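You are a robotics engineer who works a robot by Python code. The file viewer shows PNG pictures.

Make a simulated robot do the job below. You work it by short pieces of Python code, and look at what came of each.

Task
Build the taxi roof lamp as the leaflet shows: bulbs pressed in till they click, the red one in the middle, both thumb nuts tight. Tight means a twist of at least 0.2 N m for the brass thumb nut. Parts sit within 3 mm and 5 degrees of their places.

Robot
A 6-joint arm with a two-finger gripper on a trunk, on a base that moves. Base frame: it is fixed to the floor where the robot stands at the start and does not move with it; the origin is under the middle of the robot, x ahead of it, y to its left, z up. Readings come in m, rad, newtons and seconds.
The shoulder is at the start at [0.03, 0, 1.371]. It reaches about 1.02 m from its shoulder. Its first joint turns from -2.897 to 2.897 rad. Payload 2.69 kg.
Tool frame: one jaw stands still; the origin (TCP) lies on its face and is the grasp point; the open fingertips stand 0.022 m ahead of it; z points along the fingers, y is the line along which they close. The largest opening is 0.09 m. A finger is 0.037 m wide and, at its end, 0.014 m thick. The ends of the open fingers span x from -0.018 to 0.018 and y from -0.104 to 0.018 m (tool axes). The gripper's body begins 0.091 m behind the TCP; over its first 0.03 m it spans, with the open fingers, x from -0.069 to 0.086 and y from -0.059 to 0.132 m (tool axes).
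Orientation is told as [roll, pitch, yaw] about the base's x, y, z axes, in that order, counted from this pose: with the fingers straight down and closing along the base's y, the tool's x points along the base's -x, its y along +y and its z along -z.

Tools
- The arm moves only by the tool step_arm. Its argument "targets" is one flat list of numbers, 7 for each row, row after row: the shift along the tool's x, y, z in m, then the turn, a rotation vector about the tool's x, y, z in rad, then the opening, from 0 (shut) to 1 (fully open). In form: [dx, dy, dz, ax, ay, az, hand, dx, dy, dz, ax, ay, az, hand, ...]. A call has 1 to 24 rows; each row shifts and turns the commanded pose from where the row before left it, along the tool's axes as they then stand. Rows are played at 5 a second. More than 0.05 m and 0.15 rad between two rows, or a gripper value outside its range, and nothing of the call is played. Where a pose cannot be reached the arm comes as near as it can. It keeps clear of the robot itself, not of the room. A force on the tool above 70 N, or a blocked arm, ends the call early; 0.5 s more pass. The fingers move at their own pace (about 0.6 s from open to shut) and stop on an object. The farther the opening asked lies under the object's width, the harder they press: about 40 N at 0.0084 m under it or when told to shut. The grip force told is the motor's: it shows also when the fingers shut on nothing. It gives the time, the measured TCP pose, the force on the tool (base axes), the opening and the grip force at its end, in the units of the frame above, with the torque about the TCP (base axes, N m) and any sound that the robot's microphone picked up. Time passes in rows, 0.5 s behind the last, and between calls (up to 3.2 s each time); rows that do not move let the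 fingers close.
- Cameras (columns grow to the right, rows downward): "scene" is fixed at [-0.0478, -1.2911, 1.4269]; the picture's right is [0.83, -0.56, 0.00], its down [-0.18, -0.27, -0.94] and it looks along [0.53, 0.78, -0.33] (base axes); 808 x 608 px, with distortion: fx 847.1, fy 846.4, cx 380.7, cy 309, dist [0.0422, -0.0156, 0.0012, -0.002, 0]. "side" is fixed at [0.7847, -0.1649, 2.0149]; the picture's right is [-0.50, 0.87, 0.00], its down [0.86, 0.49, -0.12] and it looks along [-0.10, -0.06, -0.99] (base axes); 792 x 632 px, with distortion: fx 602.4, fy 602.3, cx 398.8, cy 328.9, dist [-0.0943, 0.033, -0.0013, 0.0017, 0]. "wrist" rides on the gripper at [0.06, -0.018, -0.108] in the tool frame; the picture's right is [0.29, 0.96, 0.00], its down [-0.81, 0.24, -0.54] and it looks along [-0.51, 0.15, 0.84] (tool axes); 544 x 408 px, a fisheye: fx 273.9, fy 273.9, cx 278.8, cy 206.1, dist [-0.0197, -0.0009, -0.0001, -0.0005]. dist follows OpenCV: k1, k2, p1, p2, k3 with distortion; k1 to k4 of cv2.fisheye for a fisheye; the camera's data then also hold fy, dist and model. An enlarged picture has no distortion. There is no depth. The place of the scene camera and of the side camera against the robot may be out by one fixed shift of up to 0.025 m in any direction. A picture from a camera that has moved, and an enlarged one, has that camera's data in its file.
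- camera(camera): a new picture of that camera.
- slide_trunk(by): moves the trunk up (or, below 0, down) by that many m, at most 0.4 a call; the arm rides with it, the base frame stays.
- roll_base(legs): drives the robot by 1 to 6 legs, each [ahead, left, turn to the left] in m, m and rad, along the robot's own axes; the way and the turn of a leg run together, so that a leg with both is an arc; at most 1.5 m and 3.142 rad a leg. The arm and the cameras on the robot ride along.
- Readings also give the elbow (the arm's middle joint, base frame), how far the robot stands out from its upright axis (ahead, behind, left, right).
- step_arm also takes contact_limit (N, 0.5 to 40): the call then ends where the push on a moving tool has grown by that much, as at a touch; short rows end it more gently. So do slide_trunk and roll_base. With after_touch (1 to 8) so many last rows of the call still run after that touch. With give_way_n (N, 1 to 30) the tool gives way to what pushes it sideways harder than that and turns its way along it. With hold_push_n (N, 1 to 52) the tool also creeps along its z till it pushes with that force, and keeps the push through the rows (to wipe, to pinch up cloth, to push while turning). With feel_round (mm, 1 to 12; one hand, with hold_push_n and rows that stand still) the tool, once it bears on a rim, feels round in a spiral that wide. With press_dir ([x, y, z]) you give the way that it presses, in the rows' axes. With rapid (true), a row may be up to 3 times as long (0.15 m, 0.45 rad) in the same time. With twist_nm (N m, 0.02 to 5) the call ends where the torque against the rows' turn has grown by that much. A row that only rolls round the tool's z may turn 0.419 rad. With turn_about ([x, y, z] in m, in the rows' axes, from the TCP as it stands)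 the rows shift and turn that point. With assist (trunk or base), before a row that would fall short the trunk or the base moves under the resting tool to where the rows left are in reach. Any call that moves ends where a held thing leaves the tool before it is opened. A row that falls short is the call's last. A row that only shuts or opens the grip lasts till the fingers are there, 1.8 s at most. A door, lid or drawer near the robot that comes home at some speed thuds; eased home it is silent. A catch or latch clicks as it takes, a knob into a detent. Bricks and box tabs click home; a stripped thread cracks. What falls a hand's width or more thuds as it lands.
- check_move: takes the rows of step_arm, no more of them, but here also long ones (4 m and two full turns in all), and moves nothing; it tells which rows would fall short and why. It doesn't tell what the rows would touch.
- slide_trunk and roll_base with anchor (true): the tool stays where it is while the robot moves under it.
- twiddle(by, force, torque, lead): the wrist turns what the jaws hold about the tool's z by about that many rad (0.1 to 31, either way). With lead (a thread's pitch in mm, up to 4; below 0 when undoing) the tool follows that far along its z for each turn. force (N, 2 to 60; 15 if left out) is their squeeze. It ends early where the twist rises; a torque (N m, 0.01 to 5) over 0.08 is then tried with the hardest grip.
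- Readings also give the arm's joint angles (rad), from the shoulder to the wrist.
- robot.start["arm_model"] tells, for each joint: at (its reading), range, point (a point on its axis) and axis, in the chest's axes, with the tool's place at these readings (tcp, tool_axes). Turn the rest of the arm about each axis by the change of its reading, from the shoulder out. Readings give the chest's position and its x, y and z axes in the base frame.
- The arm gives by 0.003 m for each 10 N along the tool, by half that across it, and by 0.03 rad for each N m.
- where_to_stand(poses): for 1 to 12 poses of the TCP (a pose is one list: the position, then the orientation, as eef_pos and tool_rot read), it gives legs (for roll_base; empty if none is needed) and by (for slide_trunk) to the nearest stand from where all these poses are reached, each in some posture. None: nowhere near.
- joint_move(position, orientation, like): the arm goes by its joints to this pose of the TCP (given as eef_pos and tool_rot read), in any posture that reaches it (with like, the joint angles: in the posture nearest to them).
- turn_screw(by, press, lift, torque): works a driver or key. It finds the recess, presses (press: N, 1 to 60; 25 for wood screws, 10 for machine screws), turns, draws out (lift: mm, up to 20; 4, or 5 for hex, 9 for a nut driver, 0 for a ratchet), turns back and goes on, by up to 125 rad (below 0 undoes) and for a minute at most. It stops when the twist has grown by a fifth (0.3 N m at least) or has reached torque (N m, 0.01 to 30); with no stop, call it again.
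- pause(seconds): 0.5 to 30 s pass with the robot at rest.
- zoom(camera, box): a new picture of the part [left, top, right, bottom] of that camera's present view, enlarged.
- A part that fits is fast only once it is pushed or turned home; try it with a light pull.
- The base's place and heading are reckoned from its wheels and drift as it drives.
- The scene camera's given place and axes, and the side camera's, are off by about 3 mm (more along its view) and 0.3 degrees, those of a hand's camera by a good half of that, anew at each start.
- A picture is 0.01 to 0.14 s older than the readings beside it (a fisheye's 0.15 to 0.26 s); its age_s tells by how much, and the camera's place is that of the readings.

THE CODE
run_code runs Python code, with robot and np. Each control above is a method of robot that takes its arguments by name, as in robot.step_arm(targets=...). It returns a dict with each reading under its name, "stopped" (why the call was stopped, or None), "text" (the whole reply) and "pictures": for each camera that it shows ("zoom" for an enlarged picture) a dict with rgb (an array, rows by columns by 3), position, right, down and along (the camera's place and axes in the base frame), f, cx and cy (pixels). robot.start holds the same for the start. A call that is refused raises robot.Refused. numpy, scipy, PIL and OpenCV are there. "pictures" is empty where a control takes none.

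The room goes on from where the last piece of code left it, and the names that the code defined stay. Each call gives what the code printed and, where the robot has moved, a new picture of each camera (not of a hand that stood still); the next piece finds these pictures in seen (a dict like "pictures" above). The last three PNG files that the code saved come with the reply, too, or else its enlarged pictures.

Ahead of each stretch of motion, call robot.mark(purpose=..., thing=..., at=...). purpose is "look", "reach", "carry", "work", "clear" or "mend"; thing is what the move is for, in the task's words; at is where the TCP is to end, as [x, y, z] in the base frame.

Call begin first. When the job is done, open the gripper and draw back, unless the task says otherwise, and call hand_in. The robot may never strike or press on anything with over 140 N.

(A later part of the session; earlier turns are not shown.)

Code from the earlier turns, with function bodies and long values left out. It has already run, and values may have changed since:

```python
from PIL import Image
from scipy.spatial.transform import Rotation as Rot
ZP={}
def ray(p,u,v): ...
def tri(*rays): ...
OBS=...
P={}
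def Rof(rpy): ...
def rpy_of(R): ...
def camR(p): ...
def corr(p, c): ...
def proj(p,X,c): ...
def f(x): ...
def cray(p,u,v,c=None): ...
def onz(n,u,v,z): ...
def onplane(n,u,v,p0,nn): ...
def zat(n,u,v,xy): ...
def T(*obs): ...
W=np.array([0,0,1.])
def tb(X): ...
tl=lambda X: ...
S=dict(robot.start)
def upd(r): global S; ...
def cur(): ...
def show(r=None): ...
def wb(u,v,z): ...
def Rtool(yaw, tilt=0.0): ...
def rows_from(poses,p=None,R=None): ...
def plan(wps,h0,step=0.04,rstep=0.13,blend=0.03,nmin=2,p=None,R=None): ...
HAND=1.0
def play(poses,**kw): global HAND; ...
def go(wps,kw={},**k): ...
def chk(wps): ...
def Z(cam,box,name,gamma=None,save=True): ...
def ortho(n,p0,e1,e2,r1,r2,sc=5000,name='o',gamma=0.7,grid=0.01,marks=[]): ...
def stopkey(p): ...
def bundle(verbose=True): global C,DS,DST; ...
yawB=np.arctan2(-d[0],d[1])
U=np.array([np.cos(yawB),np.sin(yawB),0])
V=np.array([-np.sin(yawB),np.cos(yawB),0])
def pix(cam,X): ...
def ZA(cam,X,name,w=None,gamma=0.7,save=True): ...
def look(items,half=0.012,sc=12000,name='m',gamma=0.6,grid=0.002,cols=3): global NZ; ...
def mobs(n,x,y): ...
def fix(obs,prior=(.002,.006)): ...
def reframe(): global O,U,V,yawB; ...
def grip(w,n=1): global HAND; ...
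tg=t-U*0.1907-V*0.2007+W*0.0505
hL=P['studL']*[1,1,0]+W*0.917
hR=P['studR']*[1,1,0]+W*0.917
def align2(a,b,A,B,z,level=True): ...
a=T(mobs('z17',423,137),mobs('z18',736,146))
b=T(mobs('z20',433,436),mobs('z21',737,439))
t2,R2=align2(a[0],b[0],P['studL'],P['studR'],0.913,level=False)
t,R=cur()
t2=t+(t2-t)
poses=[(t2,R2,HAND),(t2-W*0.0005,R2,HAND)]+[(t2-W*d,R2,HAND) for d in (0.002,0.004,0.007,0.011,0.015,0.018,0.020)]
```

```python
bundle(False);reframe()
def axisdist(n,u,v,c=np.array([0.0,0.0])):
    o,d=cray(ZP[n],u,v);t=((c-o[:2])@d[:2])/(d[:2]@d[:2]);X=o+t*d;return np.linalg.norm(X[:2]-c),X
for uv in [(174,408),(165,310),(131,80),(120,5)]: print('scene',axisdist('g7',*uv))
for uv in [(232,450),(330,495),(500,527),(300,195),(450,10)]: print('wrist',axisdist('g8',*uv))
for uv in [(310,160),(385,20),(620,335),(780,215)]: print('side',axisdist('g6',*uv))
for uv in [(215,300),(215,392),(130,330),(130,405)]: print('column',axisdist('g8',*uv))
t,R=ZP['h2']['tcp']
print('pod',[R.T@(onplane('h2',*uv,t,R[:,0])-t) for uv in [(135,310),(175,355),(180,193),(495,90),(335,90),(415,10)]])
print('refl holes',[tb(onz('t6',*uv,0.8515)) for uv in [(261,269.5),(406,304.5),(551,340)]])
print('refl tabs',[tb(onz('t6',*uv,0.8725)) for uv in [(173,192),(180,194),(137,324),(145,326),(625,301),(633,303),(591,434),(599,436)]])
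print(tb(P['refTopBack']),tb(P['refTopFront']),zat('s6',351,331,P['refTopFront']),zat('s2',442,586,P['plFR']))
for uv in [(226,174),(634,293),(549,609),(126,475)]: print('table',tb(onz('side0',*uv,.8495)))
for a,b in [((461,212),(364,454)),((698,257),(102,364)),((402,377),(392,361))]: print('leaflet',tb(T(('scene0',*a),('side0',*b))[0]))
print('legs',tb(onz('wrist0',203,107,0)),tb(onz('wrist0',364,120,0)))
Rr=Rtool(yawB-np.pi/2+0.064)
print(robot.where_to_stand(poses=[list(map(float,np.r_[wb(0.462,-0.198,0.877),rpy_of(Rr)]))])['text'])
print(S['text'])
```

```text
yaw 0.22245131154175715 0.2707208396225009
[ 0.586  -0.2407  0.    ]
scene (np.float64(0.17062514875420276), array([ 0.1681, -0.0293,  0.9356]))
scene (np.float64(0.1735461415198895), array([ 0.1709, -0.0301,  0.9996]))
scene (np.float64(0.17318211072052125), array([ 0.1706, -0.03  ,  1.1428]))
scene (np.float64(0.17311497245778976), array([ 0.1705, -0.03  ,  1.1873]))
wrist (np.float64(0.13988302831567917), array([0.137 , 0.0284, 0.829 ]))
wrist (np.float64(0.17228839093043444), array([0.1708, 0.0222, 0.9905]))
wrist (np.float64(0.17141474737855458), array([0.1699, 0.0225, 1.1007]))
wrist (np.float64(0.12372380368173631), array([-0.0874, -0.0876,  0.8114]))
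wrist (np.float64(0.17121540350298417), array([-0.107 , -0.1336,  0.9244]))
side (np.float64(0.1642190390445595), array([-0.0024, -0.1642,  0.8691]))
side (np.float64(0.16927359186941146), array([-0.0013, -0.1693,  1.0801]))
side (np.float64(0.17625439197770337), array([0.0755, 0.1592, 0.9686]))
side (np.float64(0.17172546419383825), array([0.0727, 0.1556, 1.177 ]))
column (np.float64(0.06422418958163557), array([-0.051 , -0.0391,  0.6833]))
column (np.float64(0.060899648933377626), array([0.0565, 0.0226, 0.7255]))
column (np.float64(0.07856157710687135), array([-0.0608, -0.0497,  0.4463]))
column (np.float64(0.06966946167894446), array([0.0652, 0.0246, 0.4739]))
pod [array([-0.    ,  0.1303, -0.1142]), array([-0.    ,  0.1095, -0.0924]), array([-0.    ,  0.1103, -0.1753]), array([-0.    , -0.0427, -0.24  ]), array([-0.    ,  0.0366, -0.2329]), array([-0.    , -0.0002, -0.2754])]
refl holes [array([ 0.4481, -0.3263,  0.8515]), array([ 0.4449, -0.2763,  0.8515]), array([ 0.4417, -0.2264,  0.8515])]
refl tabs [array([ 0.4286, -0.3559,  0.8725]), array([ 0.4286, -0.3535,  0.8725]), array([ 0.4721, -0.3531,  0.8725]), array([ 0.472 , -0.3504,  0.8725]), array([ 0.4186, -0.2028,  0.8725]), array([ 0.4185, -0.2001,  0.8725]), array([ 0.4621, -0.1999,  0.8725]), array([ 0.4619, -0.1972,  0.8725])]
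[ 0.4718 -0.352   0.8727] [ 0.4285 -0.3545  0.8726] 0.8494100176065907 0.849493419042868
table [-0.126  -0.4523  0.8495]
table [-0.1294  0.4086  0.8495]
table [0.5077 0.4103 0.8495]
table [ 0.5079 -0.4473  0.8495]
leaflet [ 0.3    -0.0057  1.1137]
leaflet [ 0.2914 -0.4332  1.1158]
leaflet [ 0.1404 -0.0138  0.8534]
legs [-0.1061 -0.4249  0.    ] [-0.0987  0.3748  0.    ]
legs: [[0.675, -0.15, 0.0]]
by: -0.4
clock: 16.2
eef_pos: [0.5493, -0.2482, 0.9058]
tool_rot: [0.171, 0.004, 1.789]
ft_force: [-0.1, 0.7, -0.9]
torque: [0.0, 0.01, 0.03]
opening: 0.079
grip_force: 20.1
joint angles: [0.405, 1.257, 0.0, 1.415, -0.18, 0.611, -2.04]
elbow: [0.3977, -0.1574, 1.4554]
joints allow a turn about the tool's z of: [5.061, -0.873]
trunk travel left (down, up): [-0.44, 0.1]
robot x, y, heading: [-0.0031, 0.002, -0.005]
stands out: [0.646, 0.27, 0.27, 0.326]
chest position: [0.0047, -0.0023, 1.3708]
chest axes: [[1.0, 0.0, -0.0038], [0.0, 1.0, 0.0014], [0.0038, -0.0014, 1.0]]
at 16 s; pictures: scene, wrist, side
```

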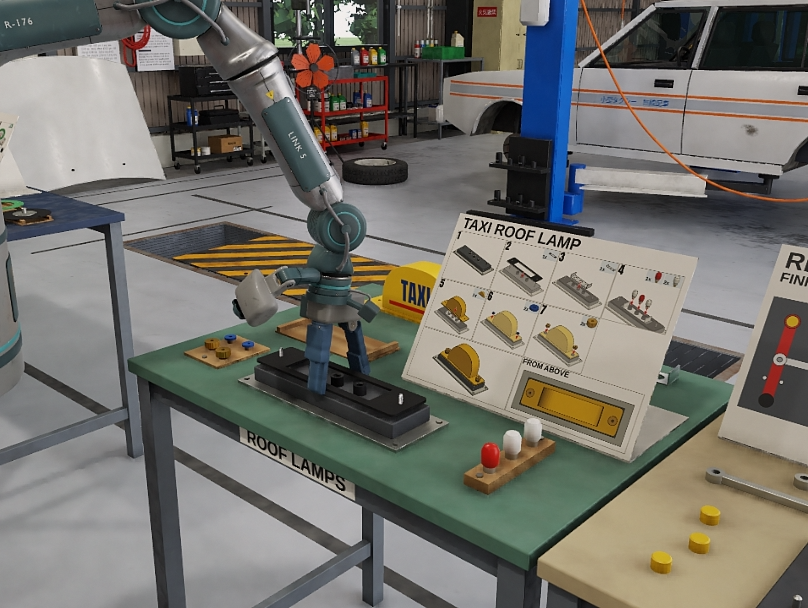

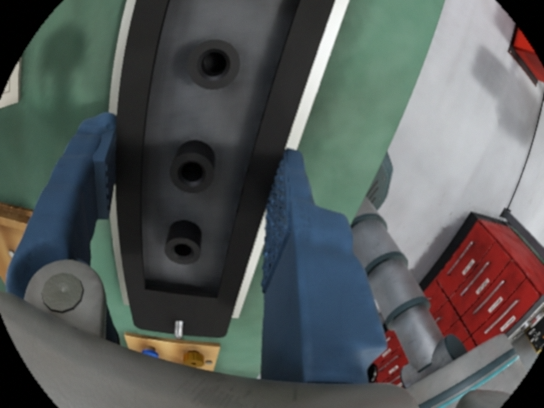

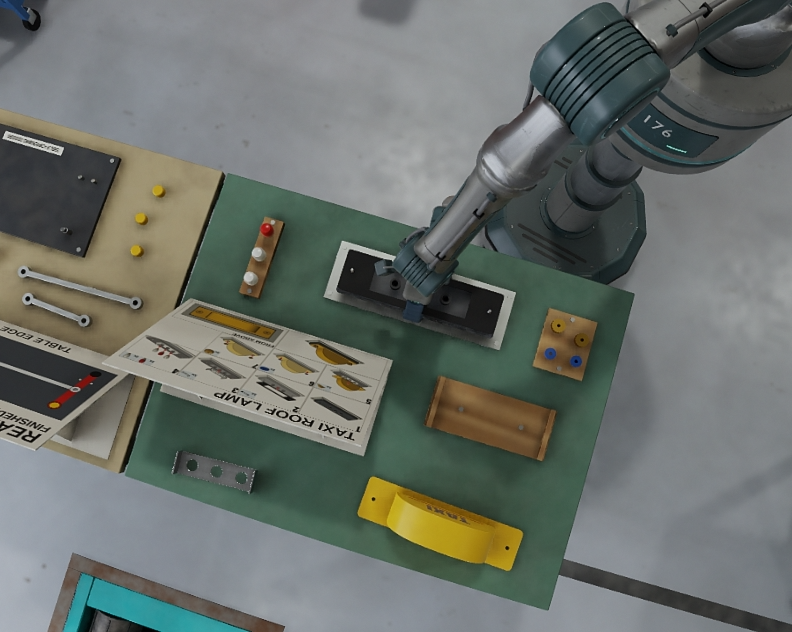

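```python
CMD=list(cur())
def rows_from(poses,p=None,R=None):
    if p is None: p,R=CMD
    out=[]
    for q,Q,h in poses:
        out+=list(R.T@(q-p))+list(Rot.from_matrix(R.T@Q).as_rotvec())+[float(np.clip(h,0,1))]
        p,R=q,Q
    return [float(x) for x in out]
def sync(a=1.0):
    t,R=cur();CMD[0]=CMD[0]+a*(t-CMD[0]);CMD[1]=Rot.from_rotvec(a*Rot.from_matrix(R@CMD[1].T).as_rotvec()).as_matrix()@CMD[1]
def play(poses,blendm=0.25,**kw):
    global HAND
    rows=rows_from(poses)
    for i in range(0,len(rows),24*7):
        r=upd(robot.step_arm(targets=rows[i:i+24*7],**kw))
        if r['stopped']: break
    HAND=poses[-1][2];CMD[0],CMD[1]=poses[-1][0].copy(),poses[-1][1].copy()
    show(r);t,R=cur();B=np.array([U,V,W])
    print('    at',tb(t),'miss mm',B@(t-CMD[0])*1000,'mrad',B@Rot.from_matrix(R@CMD[1].T).as_rotvec()*1000)
    sync(1.0 if (r['stopped'] or 'hold_push_n' in kw or 'give_way_n' in kw) else blendm)
    return r
def path(wps,settle=1,**k):
    k.setdefault('p',CMD[0]);k.setdefault('R',CMD[1]);h=k.pop('h',HAND)
    q=plan(wps,h,**k);return q+[q[-1]]*settle
def go(wps,kw={},**k): return play(path(wps,**k),**kw)
t,R=CMD
Rr=Rtool(yawB-np.pi/2+0.064)
up=wb(-0.06,0.03,1.22)
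robot.mark(purpose='clear',thing='gasket',at=list(up))
t1=t-W*0.002;t2=t1-U*0.003
Rmid=Rtool(yawB+np.pi/2-0.15,0.1)
poses=[(t1,R,HAND),(t1,R,1),(t1-U*0.002,R,1),(t2,R,1)]+path([(t2+W*0.05,R,1)],p=t2,R=R,h=1,settle=0,step=0.03)
rest=path([(t2+W*0.05,R,1),(up,Rr,0.65)],p=t2,R=R,h=1,settle=0,step=0.035,rstep=0.148)
print(len(rest))
play(poses[:4])
ZA('scene',P['studL'],'a',None,0.6);ZA('scene',P['studR'],'b',None,0.6);
```

```text
24
t 17.4 pos [0.5454, -0.2504, 0.9037] rot [0.171, 0.002, 1.789] F [-0.2, 0.0, 0.6] M [0.0, -0.01, 0.0] open 0.09 grip 0.1 stopped None
    joint angles: [0.41, 1.257, 0.0, 1.422, -0.18, 0.604, -2.044]
    joints allow a turn about the tool's z of: [5.061, -0.873]
    at [-0.0417 -0.0006  0.9037] miss mm [-1.2893 -1.2854 -0.1   ] mrad [ 2.     -0.0085  0.    ]
at 17 s; pictures: scene, wrist, side, a.png, b.png
```

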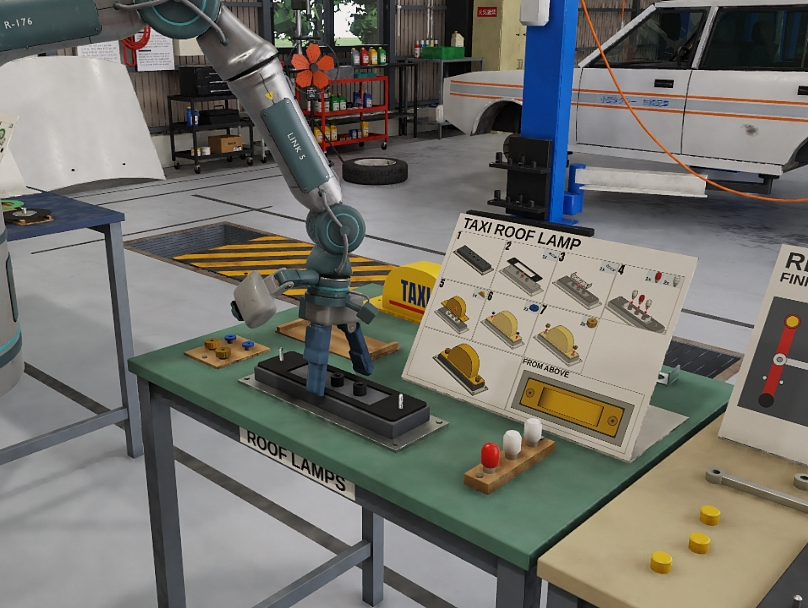

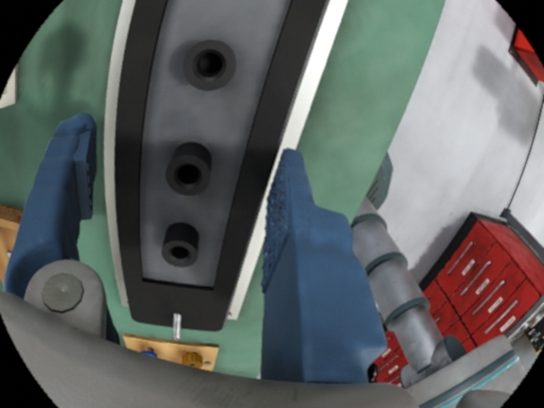

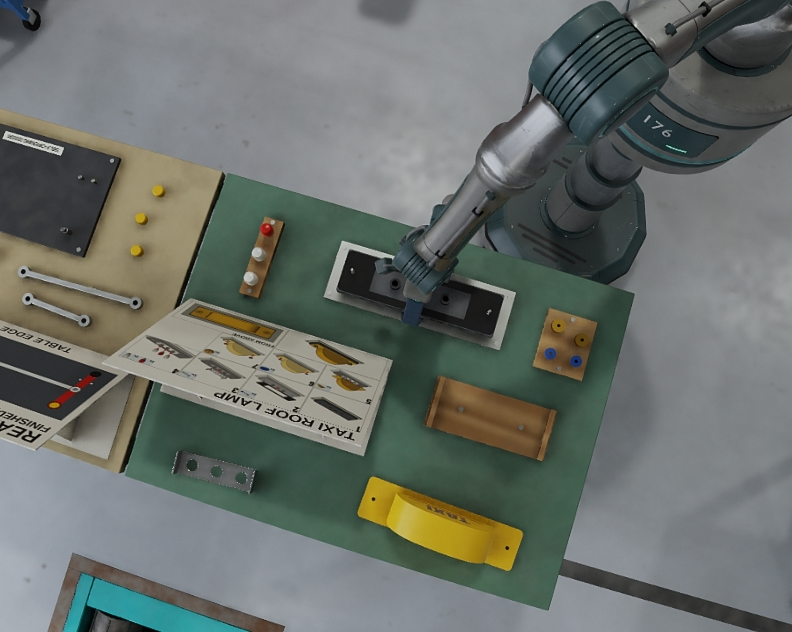

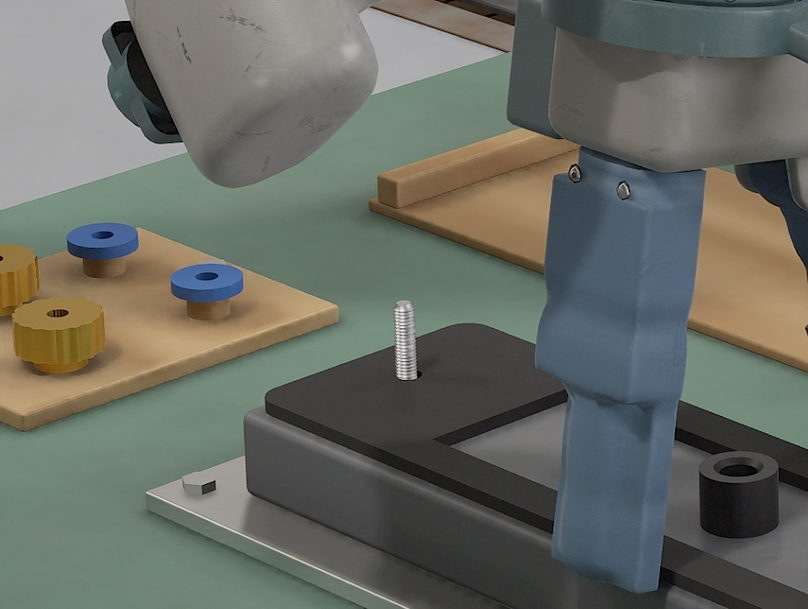

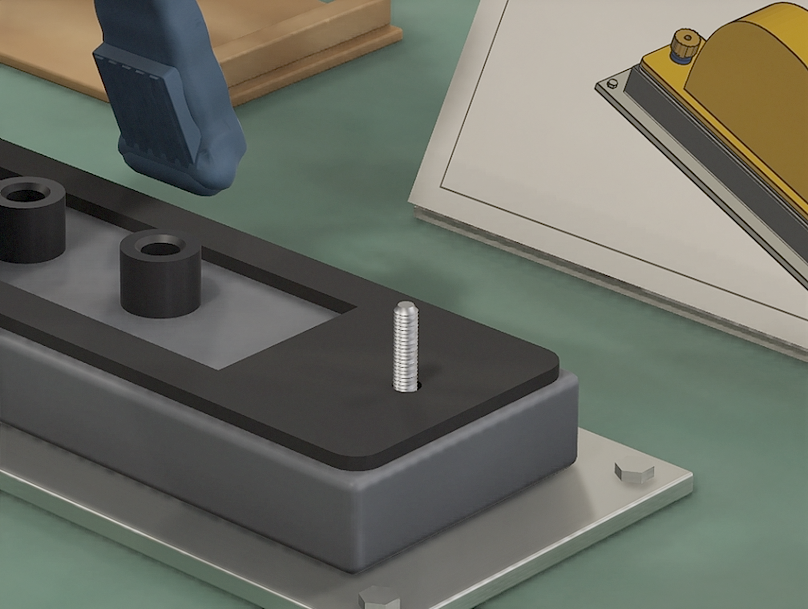

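```python
up=wb(0.0,0.26,1.22)
robot.mark(purpose='clear',thing='gasket',at=list(up))
t,R=CMD
q=path([(t+W*0.045,R,1),(up,Rr,0.65)],settle=0,step=0.035,rstep=0.148);print(len(q))
print(robot.check_move(targets=rows_from(q[:24]))['text'].split('\n')[0])
play(q)
dest=wb(-0.272,-0.09,0);rx,ry,rh=S['robot x, y, heading']
d=dest[:2]-[rx,ry];leg=[float(d[0]*np.cos(rh)+d[1]*np.sin(rh)),float(-d[0]*np.sin(rh)+d[1]*np.cos(rh)),0.0];print(leg)
robot.mark(purpose='reach',thing='reflector',at=list(wb(0.464,-0.198,0.877)))
r=upd(robot.roll_base(legs=[leg]));print(r['text']);sync()
```

```text
24
every row is in reach
t 23.2 pos [0.5281, 0.0137, 1.2203] rot [0.0, -0.003, -1.284] F [0.2, -0.8, 0.6] M [0.0, 0.02, 0.01] open 0.0579 grip 0.1 stopped None
    joint angles: [-0.03, 0.468, 0.0, 1.957, -0.005, 0.714, 1.318]
    joints allow a turn about the tool's z of: [1.571, -4.189]
    at [-0.0003  0.2609  1.2203] miss mm [-0.3145  0.8582  0.3   ] mrad [-2.9938 -0.1924  0.345 ]
[0.3455636360495152, -0.3887295823272505, 0.0]
clock: 26.6
eef_pos: [0.8791, -0.376, 1.2188]
tool_rot: [-0.002, -0.003, -1.282]
ft_force: [0.2, -0.1, 0.1]
torque: [-0.02, -0.02, 0.04]
opening: 0.0579
grip_force: 0.1
joint angles: [-0.028, 0.469, 0.0, 1.955, -0.005, 0.714, 1.316]
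elbow: [0.5965, -0.3842, 1.7147]
trunk travel left (down, up): [-0.44, 0.1]
robot x, y, heading: [0.3499, -0.3847, -0.004]
stands out: [0.684, 0.27, 0.27, 0.27]
chest position: [0.3541, -0.3897, 1.371]
chest axes: [[1.0, 0.0022, -0.0032], [-0.0022, 1.0, 0.0001], [0.0032, -0.0001, 1.0]]
at 27 s; pictures: scene, wrist, side
```

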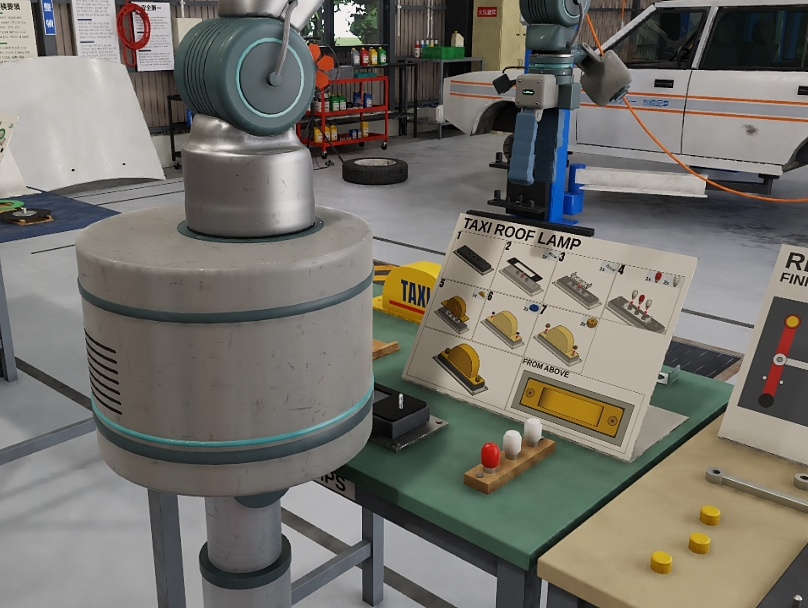

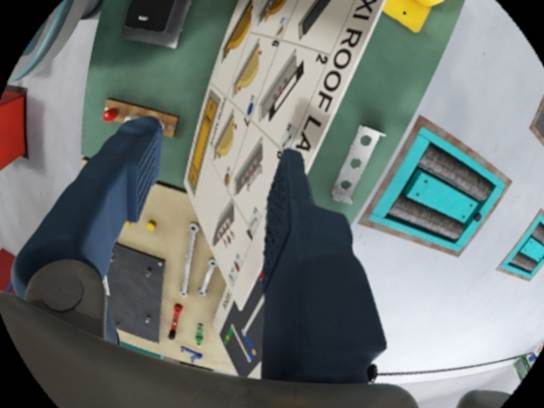

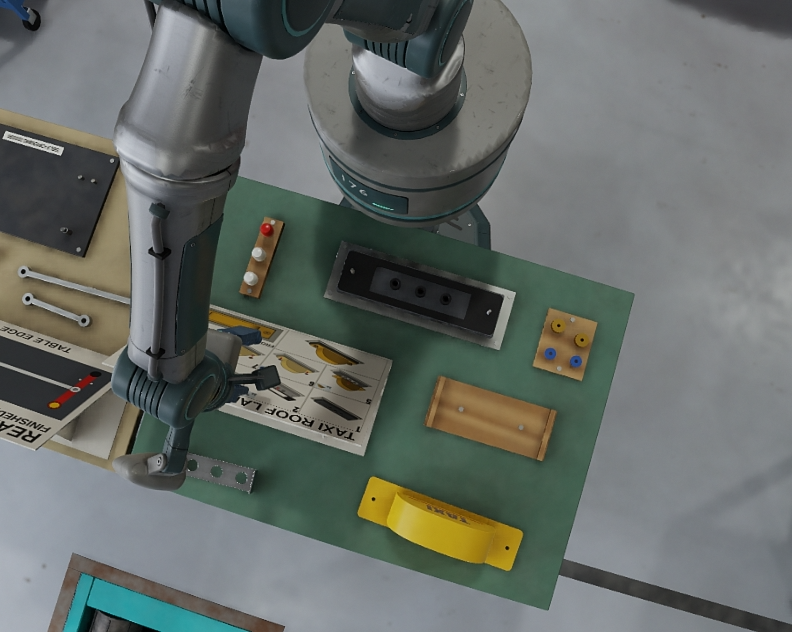

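```python
G=[np.zeros(3),np.eye(3)]   # true = G[1]@reading+G[0]
def cur(): return G[1]@np.array(S['eef_pos'])+G[0],G[1]@Rof(S['tool_rot'])
def Z(cam,box,name,gamma=None,save=True):
    r=robot.zoom(camera=cam,box=[int(round(b)) for b in box])
    p=r['pictures']['zoom']; p['cam']=cam; p['tcp']=cur()
    if cam=='wrist':
        p['position']=G[1]@p['position']+G[0]
        for k in ['right','down','along']: p[k]=G[1]@p[k]
    ZP[name]=p
    im=p['rgb']
    if gamma: im=(255*(im/255.)**gamma).astype(np.uint8)
    if save: Image.fromarray(im).save(name+'.png')
    return p
for k,uv in zip(['rfR','rfM','rfL'],[(261,269.5),(406,304.5),(551,340)]): P[k]=onz('t6',*uv,0.8515)
P['domeR']=onz('t7',102,210,P['domeL'][2])
ks=['rfR','rfL','studR','red','plBR','domeR']
print(look([('wrist',P[k]) for k in ks],half=0.025,sc=6000,gamma=0.9))
```

```text
['z22', 'z23', 'z24', 'z25', 'z26', 'z27']
at 27 s; pictures: m.png
```

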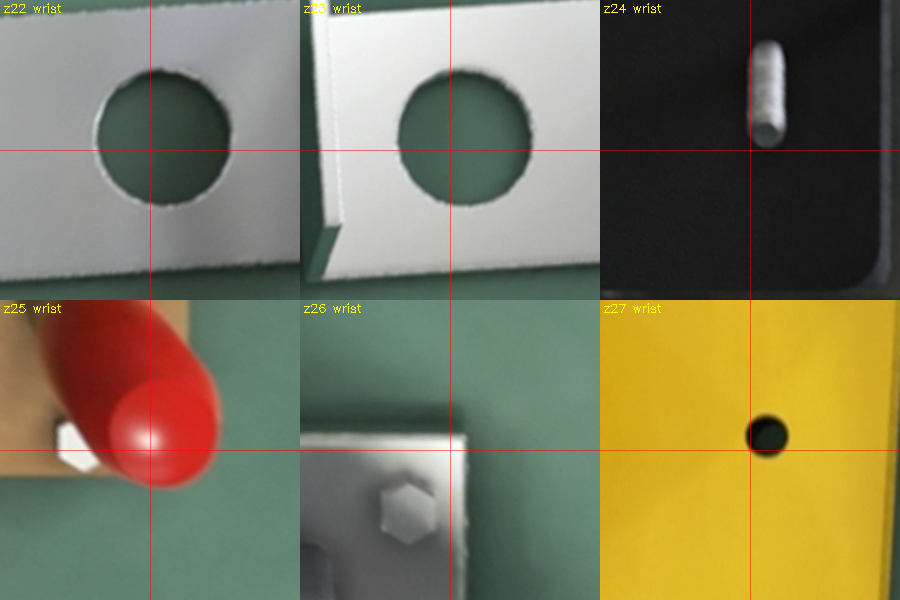

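```python
def setG(obs,a=1.0,prior=(.006,.006),yaw=True):
    t0,R0_=cur();t,R=fix(obs,prior)
    ang=Rot.from_matrix(R@R0_.T).as_rotvec()[2]*a if yaw else 0
    dR=Rot.from_euler('z',ang).as_matrix();dt=t0+(t-t0)*a-dR@t0
    G[0],G[1]=dR@G[0]+dt,dR@G[1];CMD[0],CMD[1]=dR@CMD[0]+dt,dR@CMD[1]
obs=[(P[k],mobs(*o)) for k,o in zip(ks,[('z22',164,137),('z23',465,137.5),('z24',766.5,133),('z25',164,432),('z26',466,434),('z27',766.5,436)])]
setG(obs,0.9)
rp=wb(0.4635,-0.1984,0.8745)
over=rp+U*0.002;over[2]=1.215
q=path([(over,Rr,HAND),(rp+U*0.002+W*0.03,Rr,HAND)],step=0.04,blend=0.07)
for x in q: print(tb(x[0]))
print(robot.check_move(targets=rows_from(q+[(rp,Rr,HAND)]))['text'].split('\n')[0])
```

```text
fix dt(uvz) mm [-2.1894  2.8911  0.6805] dr mrad [-0.6534  0.6247 -0.2059] cost 0.2
[ 0.2699 -0.1944  1.2191]
[ 0.3015 -0.195   1.2184]
[ 0.3411 -0.1959  1.2176]
[ 0.3806 -0.1967  1.2168]
[ 0.418  -0.1974  1.2138]
[ 0.445  -0.198   1.2007]
[ 0.4608 -0.1983  1.1767]
[ 0.4655 -0.1984  1.1418]
[ 0.4655 -0.1984  1.1022]
[ 0.4655 -0.1984  1.0627]
[ 0.4655 -0.1984  1.0231]
[ 0.4655 -0.1984  0.9836]
[ 0.4655 -0.1984  0.944 ]
[ 0.4655 -0.1984  0.9177]
[ 0.4655 -0.1984  0.9045]
[ 0.4655 -0.1984  0.9045]
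every row is in reach
at 27 s; pictures: scene, wrist, side
```

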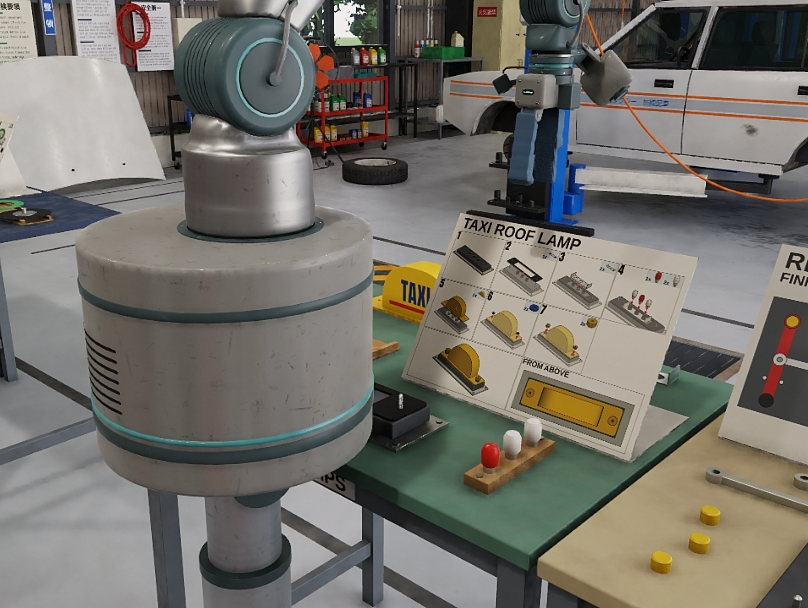

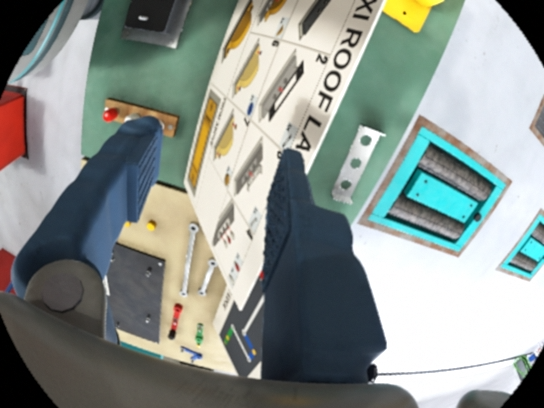

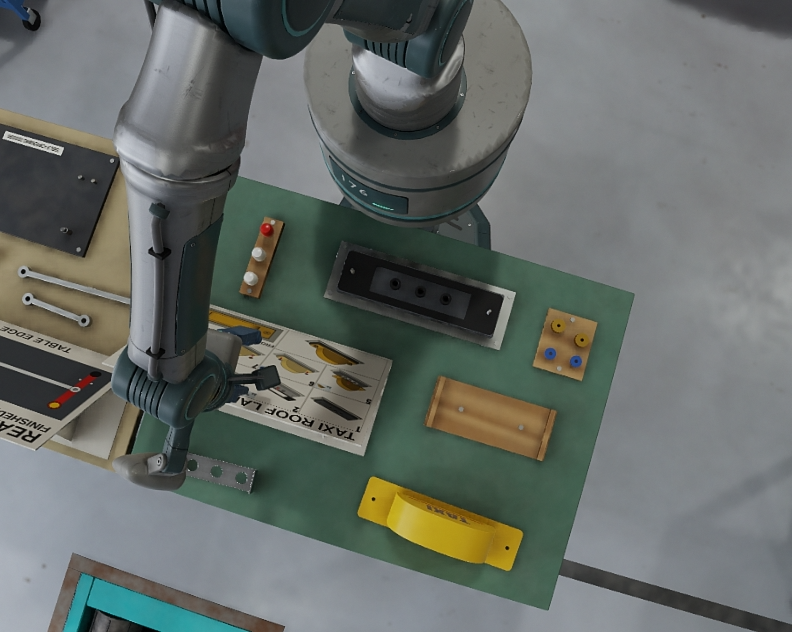

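```python
robot.mark(purpose='reach',thing='reflector',at=list(rp))
play(q)
ZA('scene',wb(0.38,-0.2,1.12),'a',260,0.7)
ZA('wrist',wb(0.44,-0.21,0.865),'b',200,0.8)
print(look([('wrist',P[k]) for k in ['rfL','rfM','rfR']],half=0.015,sc=10000,gamma=0.9))
```

```text
t 30.1 pos [1.0857, -0.3326, 0.904] rot [-0.002, -0.003, -1.282] F [-0.3, 0.6, -0.7] M [-0.02, -0.02, -0.01] open 0.0579 grip 0.1 stopped None
    joint angles: [-0.079, 1.456, 0.0, 0.887, -0.005, 0.796, 1.367]
    joints allow a turn about the tool's z of: [1.571, -4.363]
    at [ 0.4652 -0.1974  0.9046] miss mm [-0.3262  1.0357  0.1125] mrad [-3.1237  1.8007  2.1567]
['z28', 'z29', 'z30']
at 30 s; pictures: scene, wrist, side, a.png, b.png, m.png
```

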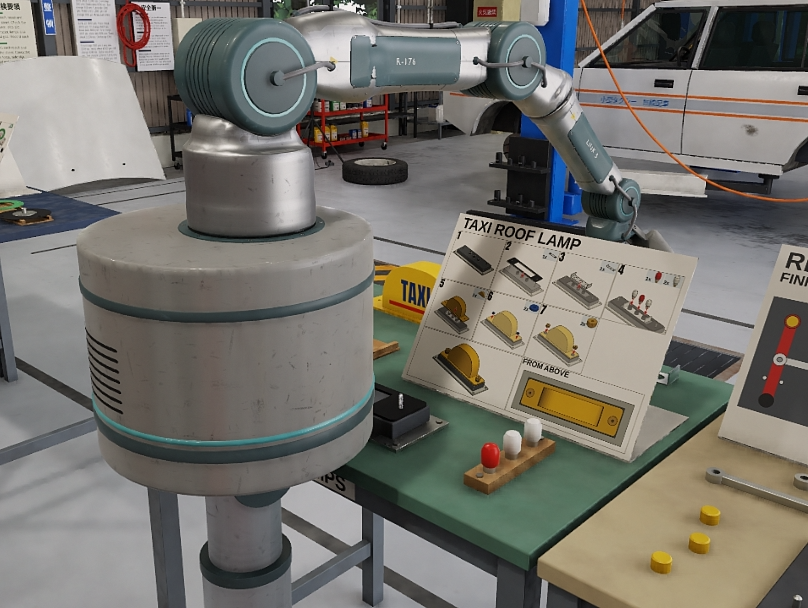

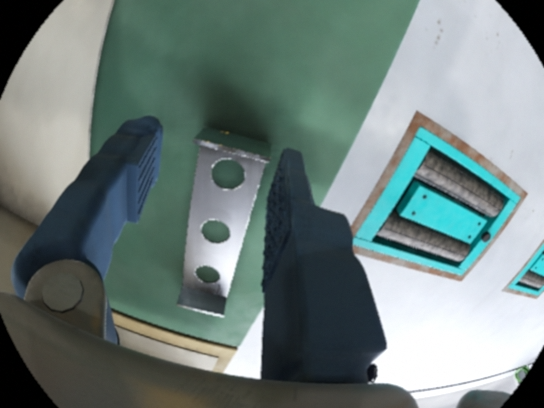

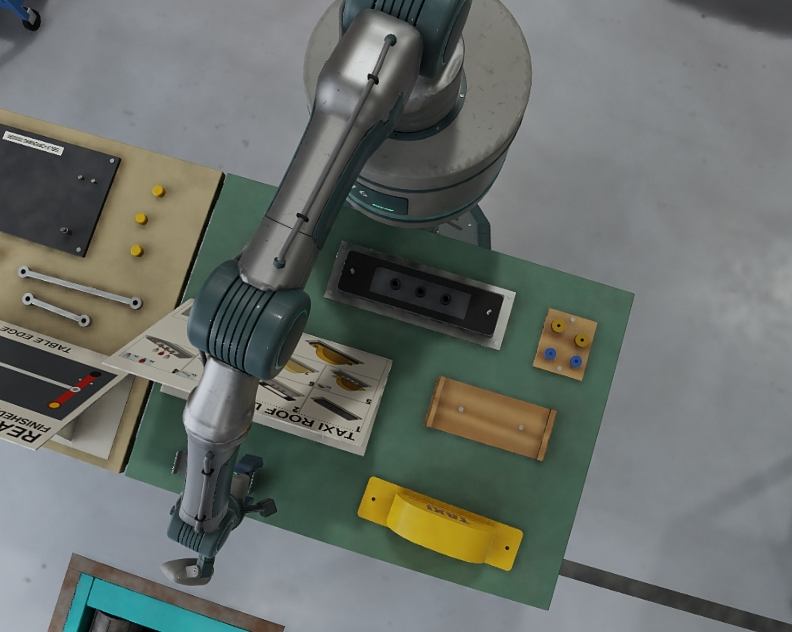

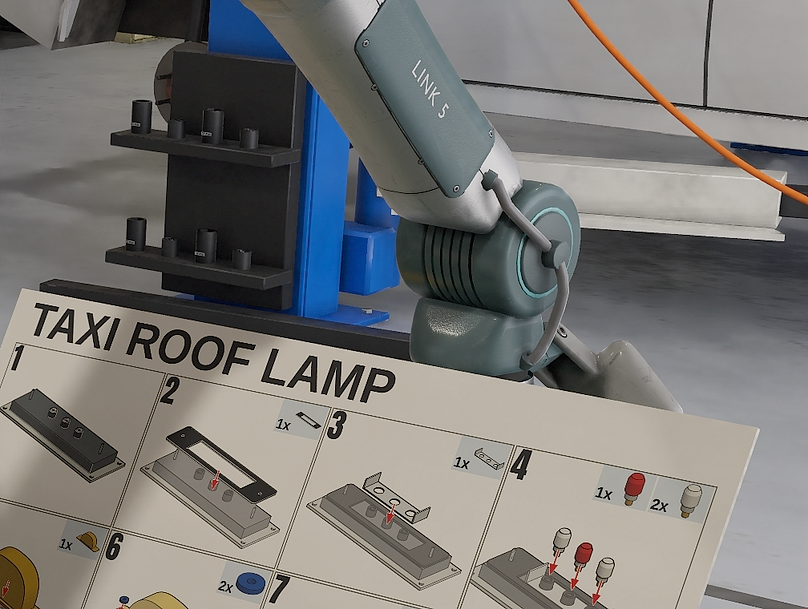

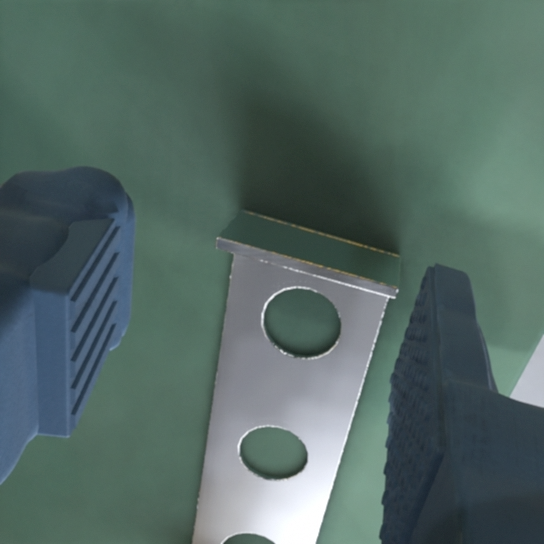

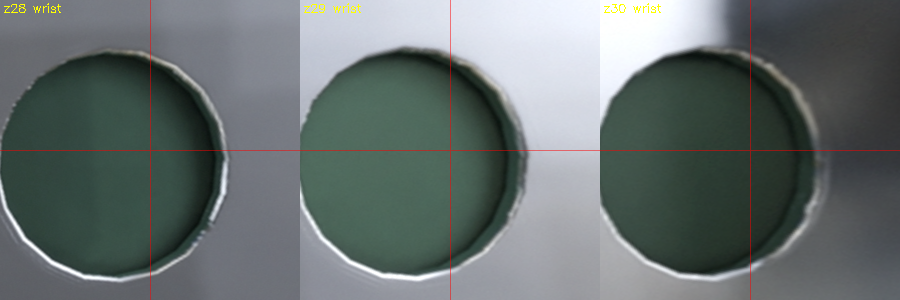

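```python
for n in ['w1','z10','z22','z28']:
    p=ZP[n];t,R=p['tcp'];print(n,R.T@(p['position']-t),R.T@p['along'])
obs=[(P[k],mobs(*o)) for k,o in zip(['rfL','rfM','rfR'],[('z28',113,164),('z29',411,163.5),('z30',709,163)])]
print([tb(onz('b',*uv,0.8725)) for uv in [(218,238),(217,246),(398,289),(395,297)]])
setG(obs,1.0,prior=(.004,.003),yaw=False)
print(tb(cur()[0]),tb(CMD[0]))
go([(rp+U*0.001+W*0.008,Rr,HAND),(rp,Rr,HAND)],step=0.012,blend=0.005,kw=dict(contact_limit=6))
ZA('wrist',wb(0.44,-0.21,0.865),'b',200,0.8)
print(look([('wrist',P[k]) for k in ['rfL','rfM','rfR']],half=0.02,sc=7500,gamma=0.9))
```

```text
w1 [ 0.0595 -0.0178 -0.1083] [-0.514   0.1533  0.8439]
z10 [ 0.0607 -0.0178 -0.1079] [-0.5146  0.1555  0.8432]
z22 [ 0.059  -0.0185 -0.1084] [-0.5138  0.1552  0.8436]
z28 [ 0.0597 -0.0184 -0.1068] [-0.5133  0.156   0.8439]
[array([ 0.417 , -0.1969,  0.8725]), array([ 0.4171, -0.1989,  0.8725]), array([ 0.4603, -0.1941,  0.8725]), array([ 0.4604, -0.1963,  0.8725])]
fix dt(uvz) mm [ 1.4131 -3.3682  0.6459] dr mrad [-0.0455 -0.0295 -0.7502] cost 0.5
[ 0.4666 -0.2007  0.9053] [ 0.4668 -0.2015  0.9052]
t 32.0 pos [1.0824, -0.3297, 0.8731] rot [-0.002, -0.003, -1.282] F [0.0, 1.4, -0.1] M [0.0, -0.01, 0.01] open 0.0579 grip 0.1 stopped None
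    joint angles: [-0.084, 1.522, 0.0, 0.831, -0.005, 0.785, 1.372]
    joints allow a turn about the tool's z of: [1.571, -4.363]
    at [ 0.464  -0.1972  0.8744] miss mm [ 0.5087  1.2246 -0.1417] mrad [-3.1237  1.8007  2.1567]
['z31', 'z32', 'z33']
at 32 s; pictures: scene, wrist, side, b.png, m.png
```

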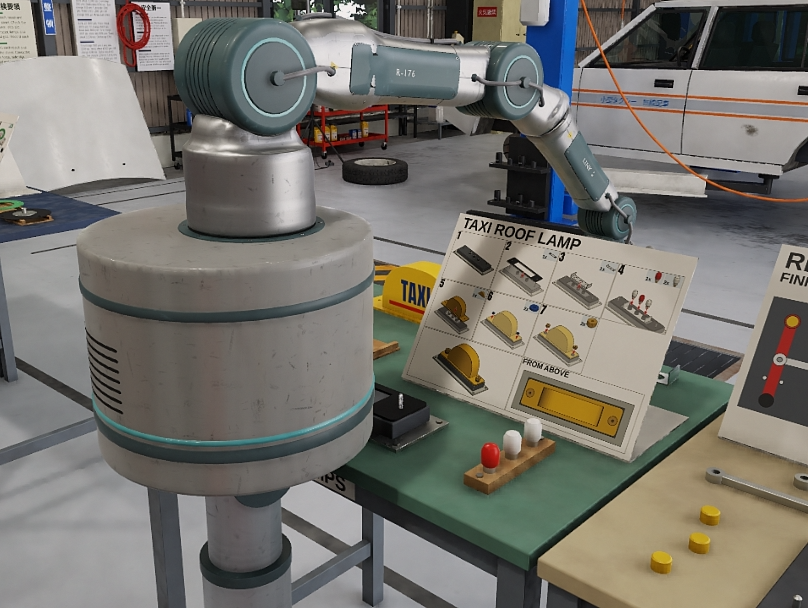

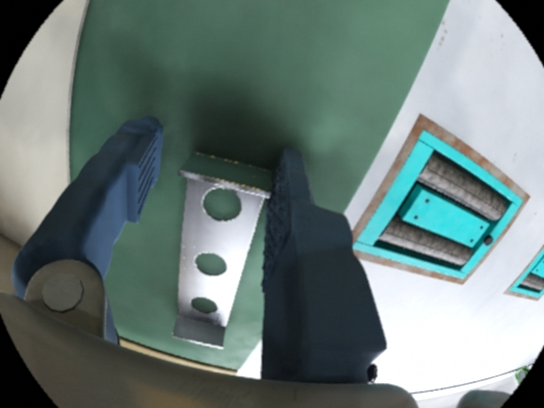

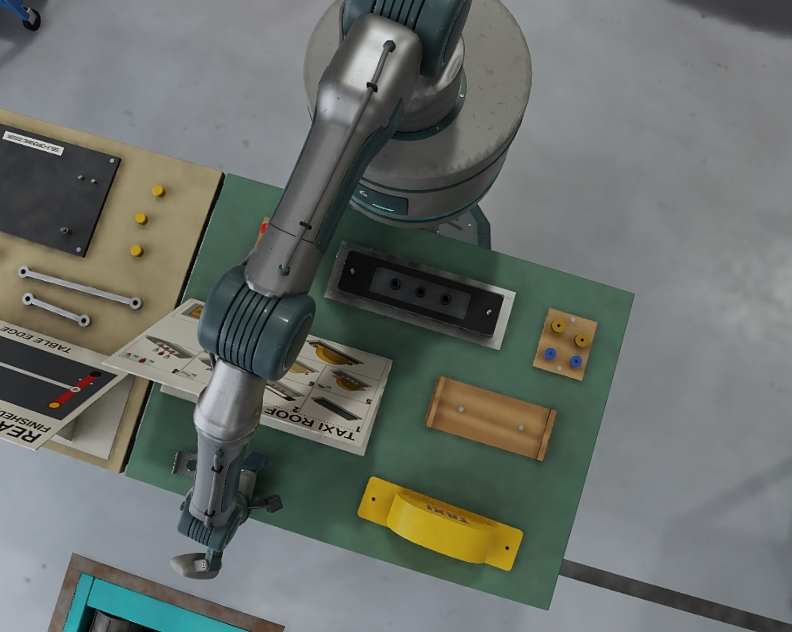

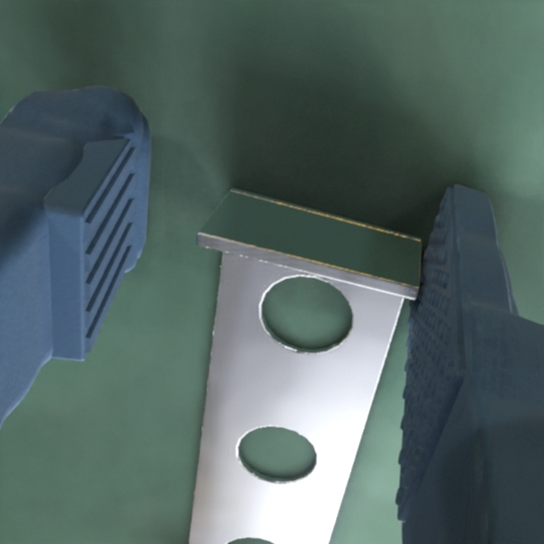

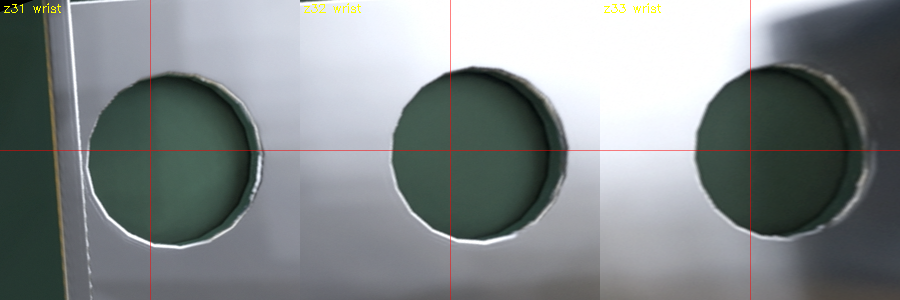

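```python
grip(0.034,2)
# fixed hand-camera mount, averaged over all stops
seenk={}
for n,p in ZP.items():
    if p['cam']=='wrist': 
        t,R=p['tcp'];seenk[stopkey(p)]=(R.T@(p['position']-t),R.T@camR(p))
MT=np.array([0.06,-0.018,-0.108]);MR=Rot.from_matrix([v[1] for v in seenk.values()]).mean().as_matrix()
print(len(seenk),np.mean([v[0] for v in seenk.values()],0),np.std([v[0] for v in seenk.values()],0),np.std([Rot.from_matrix(MR.T@v[1]).as_rotvec() for v in seenk.values()],0))
def remount(p):
    t,R=p['tcp'];M=R@MR;p['position']=t+R@MT;p['right'],p['down'],p['along']=M[:,0],M[:,1],M[:,2]
for p in ZP.values():
    if p['cam']=='wrist': remount(p)
def Z(cam,box,name,gamma=None,save=True):
    r=robot.zoom(camera=cam,box=[int(round(b)) for b in box])
    p=r['pictures']['zoom']; p['cam']=cam; p['tcp']=cur()
    if cam=='wrist': remount(p)
    ZP[name]=p
    im=p['rgb']
    if gamma: im=(255*(im/255.)**gamma).astype(np.uint8)
    if save: Image.fromarray(im).save(name+'.png')
    return p
bundle();reframe()
for k,uv in zip(['rfR','rfM','rfL'],[(261,269.5),(406,304.5),(551,340)]): P[k]=onz('t6',*uv,P['refTopBack'][2]-0.0212)
P['domeR']=onz('t7',102,210,P['domeL'][2])
ZA('wrist',wb(0.44,-0.21,0.865),'b',200,0.8)
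print(look([('wrist',P[k]) for k in ['rfL','rfM','rfR']],half=0.02,sc=7500,gamma=0.9))
```

```text
t 32.7 pos [1.0821, -0.3312, 0.8732] rot [0.005, 0.001, -1.283] F [0.4, 0.7, 0.2] M [-0.01, -0.01, 0.0] open 0.0426 grip 35.4 stopped None
    mean force: [-0.01, -0.14, -0.01]
    joint angles: [-0.08, 1.522, 0.0, 0.836, 0.005, 0.777, 1.363]
    joints allow a turn about the tool's z of: [1.571, -4.363]
8 [ 0.0598 -0.0186 -0.1079] [0.0011 0.0007 0.0005] [0.0012 0.0012 0.0015]
cost 20.796522034517817 107
[[-3.2839 -9.1751  7.4717]
 [-0.4341 -0.2735 -1.6679]
 [ 1.291   0.473  -1.7807]
 [-0.3686  0.3611  0.8852]
 [-1.618  -1.2226  0.6383]
 [ 1.3613 -0.439   0.0672]
 [ 0.5152  1.7395 -0.5735]]
{'padP': array([ 0.0153, -0.0001,  0.0213]), 'padM': array([-0.0154, -0.0001,  0.0213]), 'padT': array([ 0.0153, -0.0001, -0.0456])}
[ 0.2854 -0.3832  1.1986] [ 0.2784  0.3421  0.1954 -1.4571 -0.6278  0.5852]
[ 0.5281 -0.1578  1.0405] [-0.4692 -0.1311 -0.274   0.0901  1.9188  1.5685]
[ 0.5475 -0.2511  0.9287] [-0.1251 -0.2266  0.2832  0.3142 -0.0302  1.5301]
[ 0.6877 -0.0102  0.9043] [ 0.3231  0.0357 -0.2208 -1.6965  0.7141 -0.6211]
yaw 0.2225490161513126 0.27041588463052
[ 0.5855 -0.2407  0.    ]
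['z34', 'z35', 'z36']
at 33 s; pictures: scene, wrist, side, b.png, m.png
```

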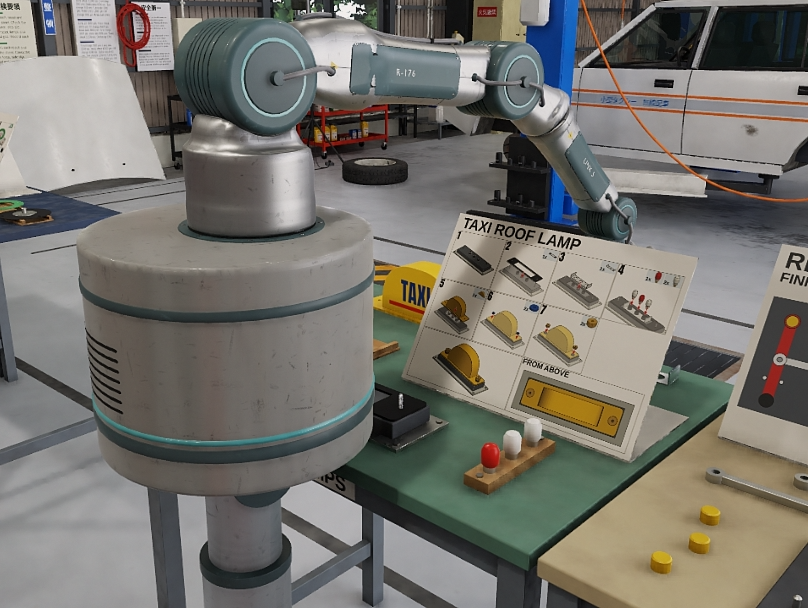

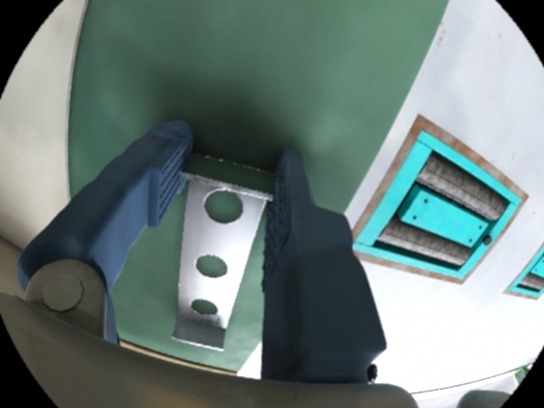

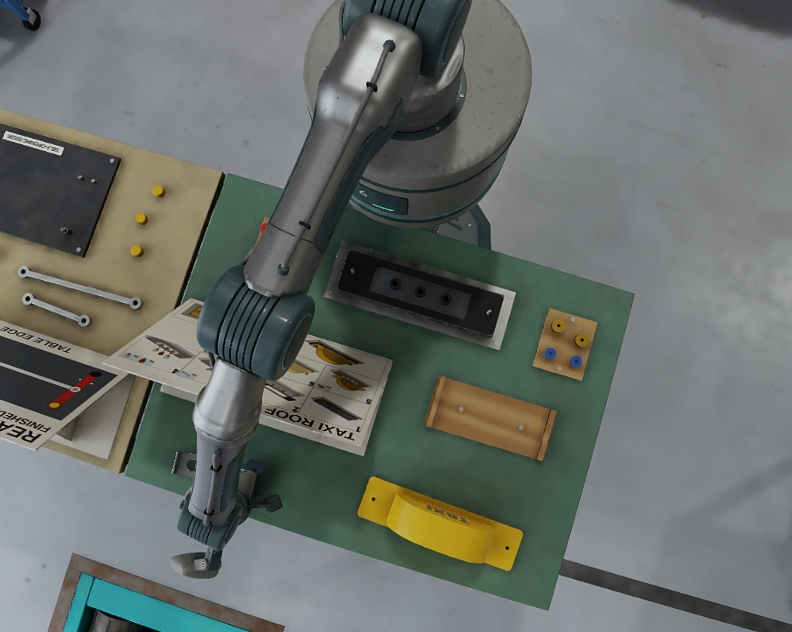

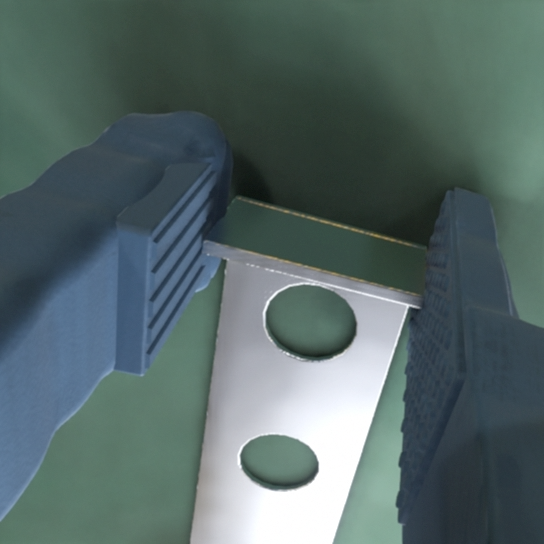

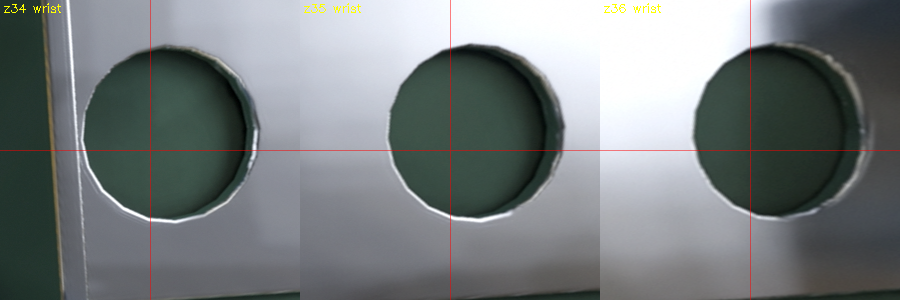

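```python
def toolpt(o,z):
    """point of the held part, in tool axes, from a hand picture and its height"""
    t,R=ZP[o[0]]['tcp'];return R.T@(onz(*o,z)-t)
zr=P['rfL'][2]
RF=[toolpt(mobs(*o),zr) for o in [('z34',171,134),('z35',475,133),('z36',779,131)]];print(RF,zr)
robot.mark(purpose='carry',thing='reflector',at=list(wb(0.0217,0.08,0.908)))
t,R=CMD
go([(t+W*0.03,R,HAND)],step=0.02,settle=0)
t,R=cur()
print(look([('wrist',t+R@q) for q in RF],half=0.02,sc=7500,gamma=0.9))
```

```text
[array([-0.0285, -0.0227,  0.0224]), array([-0.079 , -0.0227,  0.0223]), array([-0.1296, -0.0224,  0.0223])] 0.8519372818088122
t 33.9 pos [1.0825, -0.3312, 0.9037] rot [0.0, -0.001, -1.283] F [0.0, -0.6, 0.2] M [0.04, 0.0, 0.04] open 0.0426 grip 35.1 stopped None
    joint angles: [-0.082, 1.447, 0.0, 0.909, -0.002, 0.782, 1.368]
    joints allow a turn about the tool's z of: [1.571, -4.363]
    at [ 0.4642 -0.1988  0.905 ] miss mm [ 0.1478 -0.5666  0.4938] mrad [-0.2168 -0.5145  0.6208]
['z37', 'z38', 'z39']
at 34 s; pictures: scene, wrist, side, m.png
```

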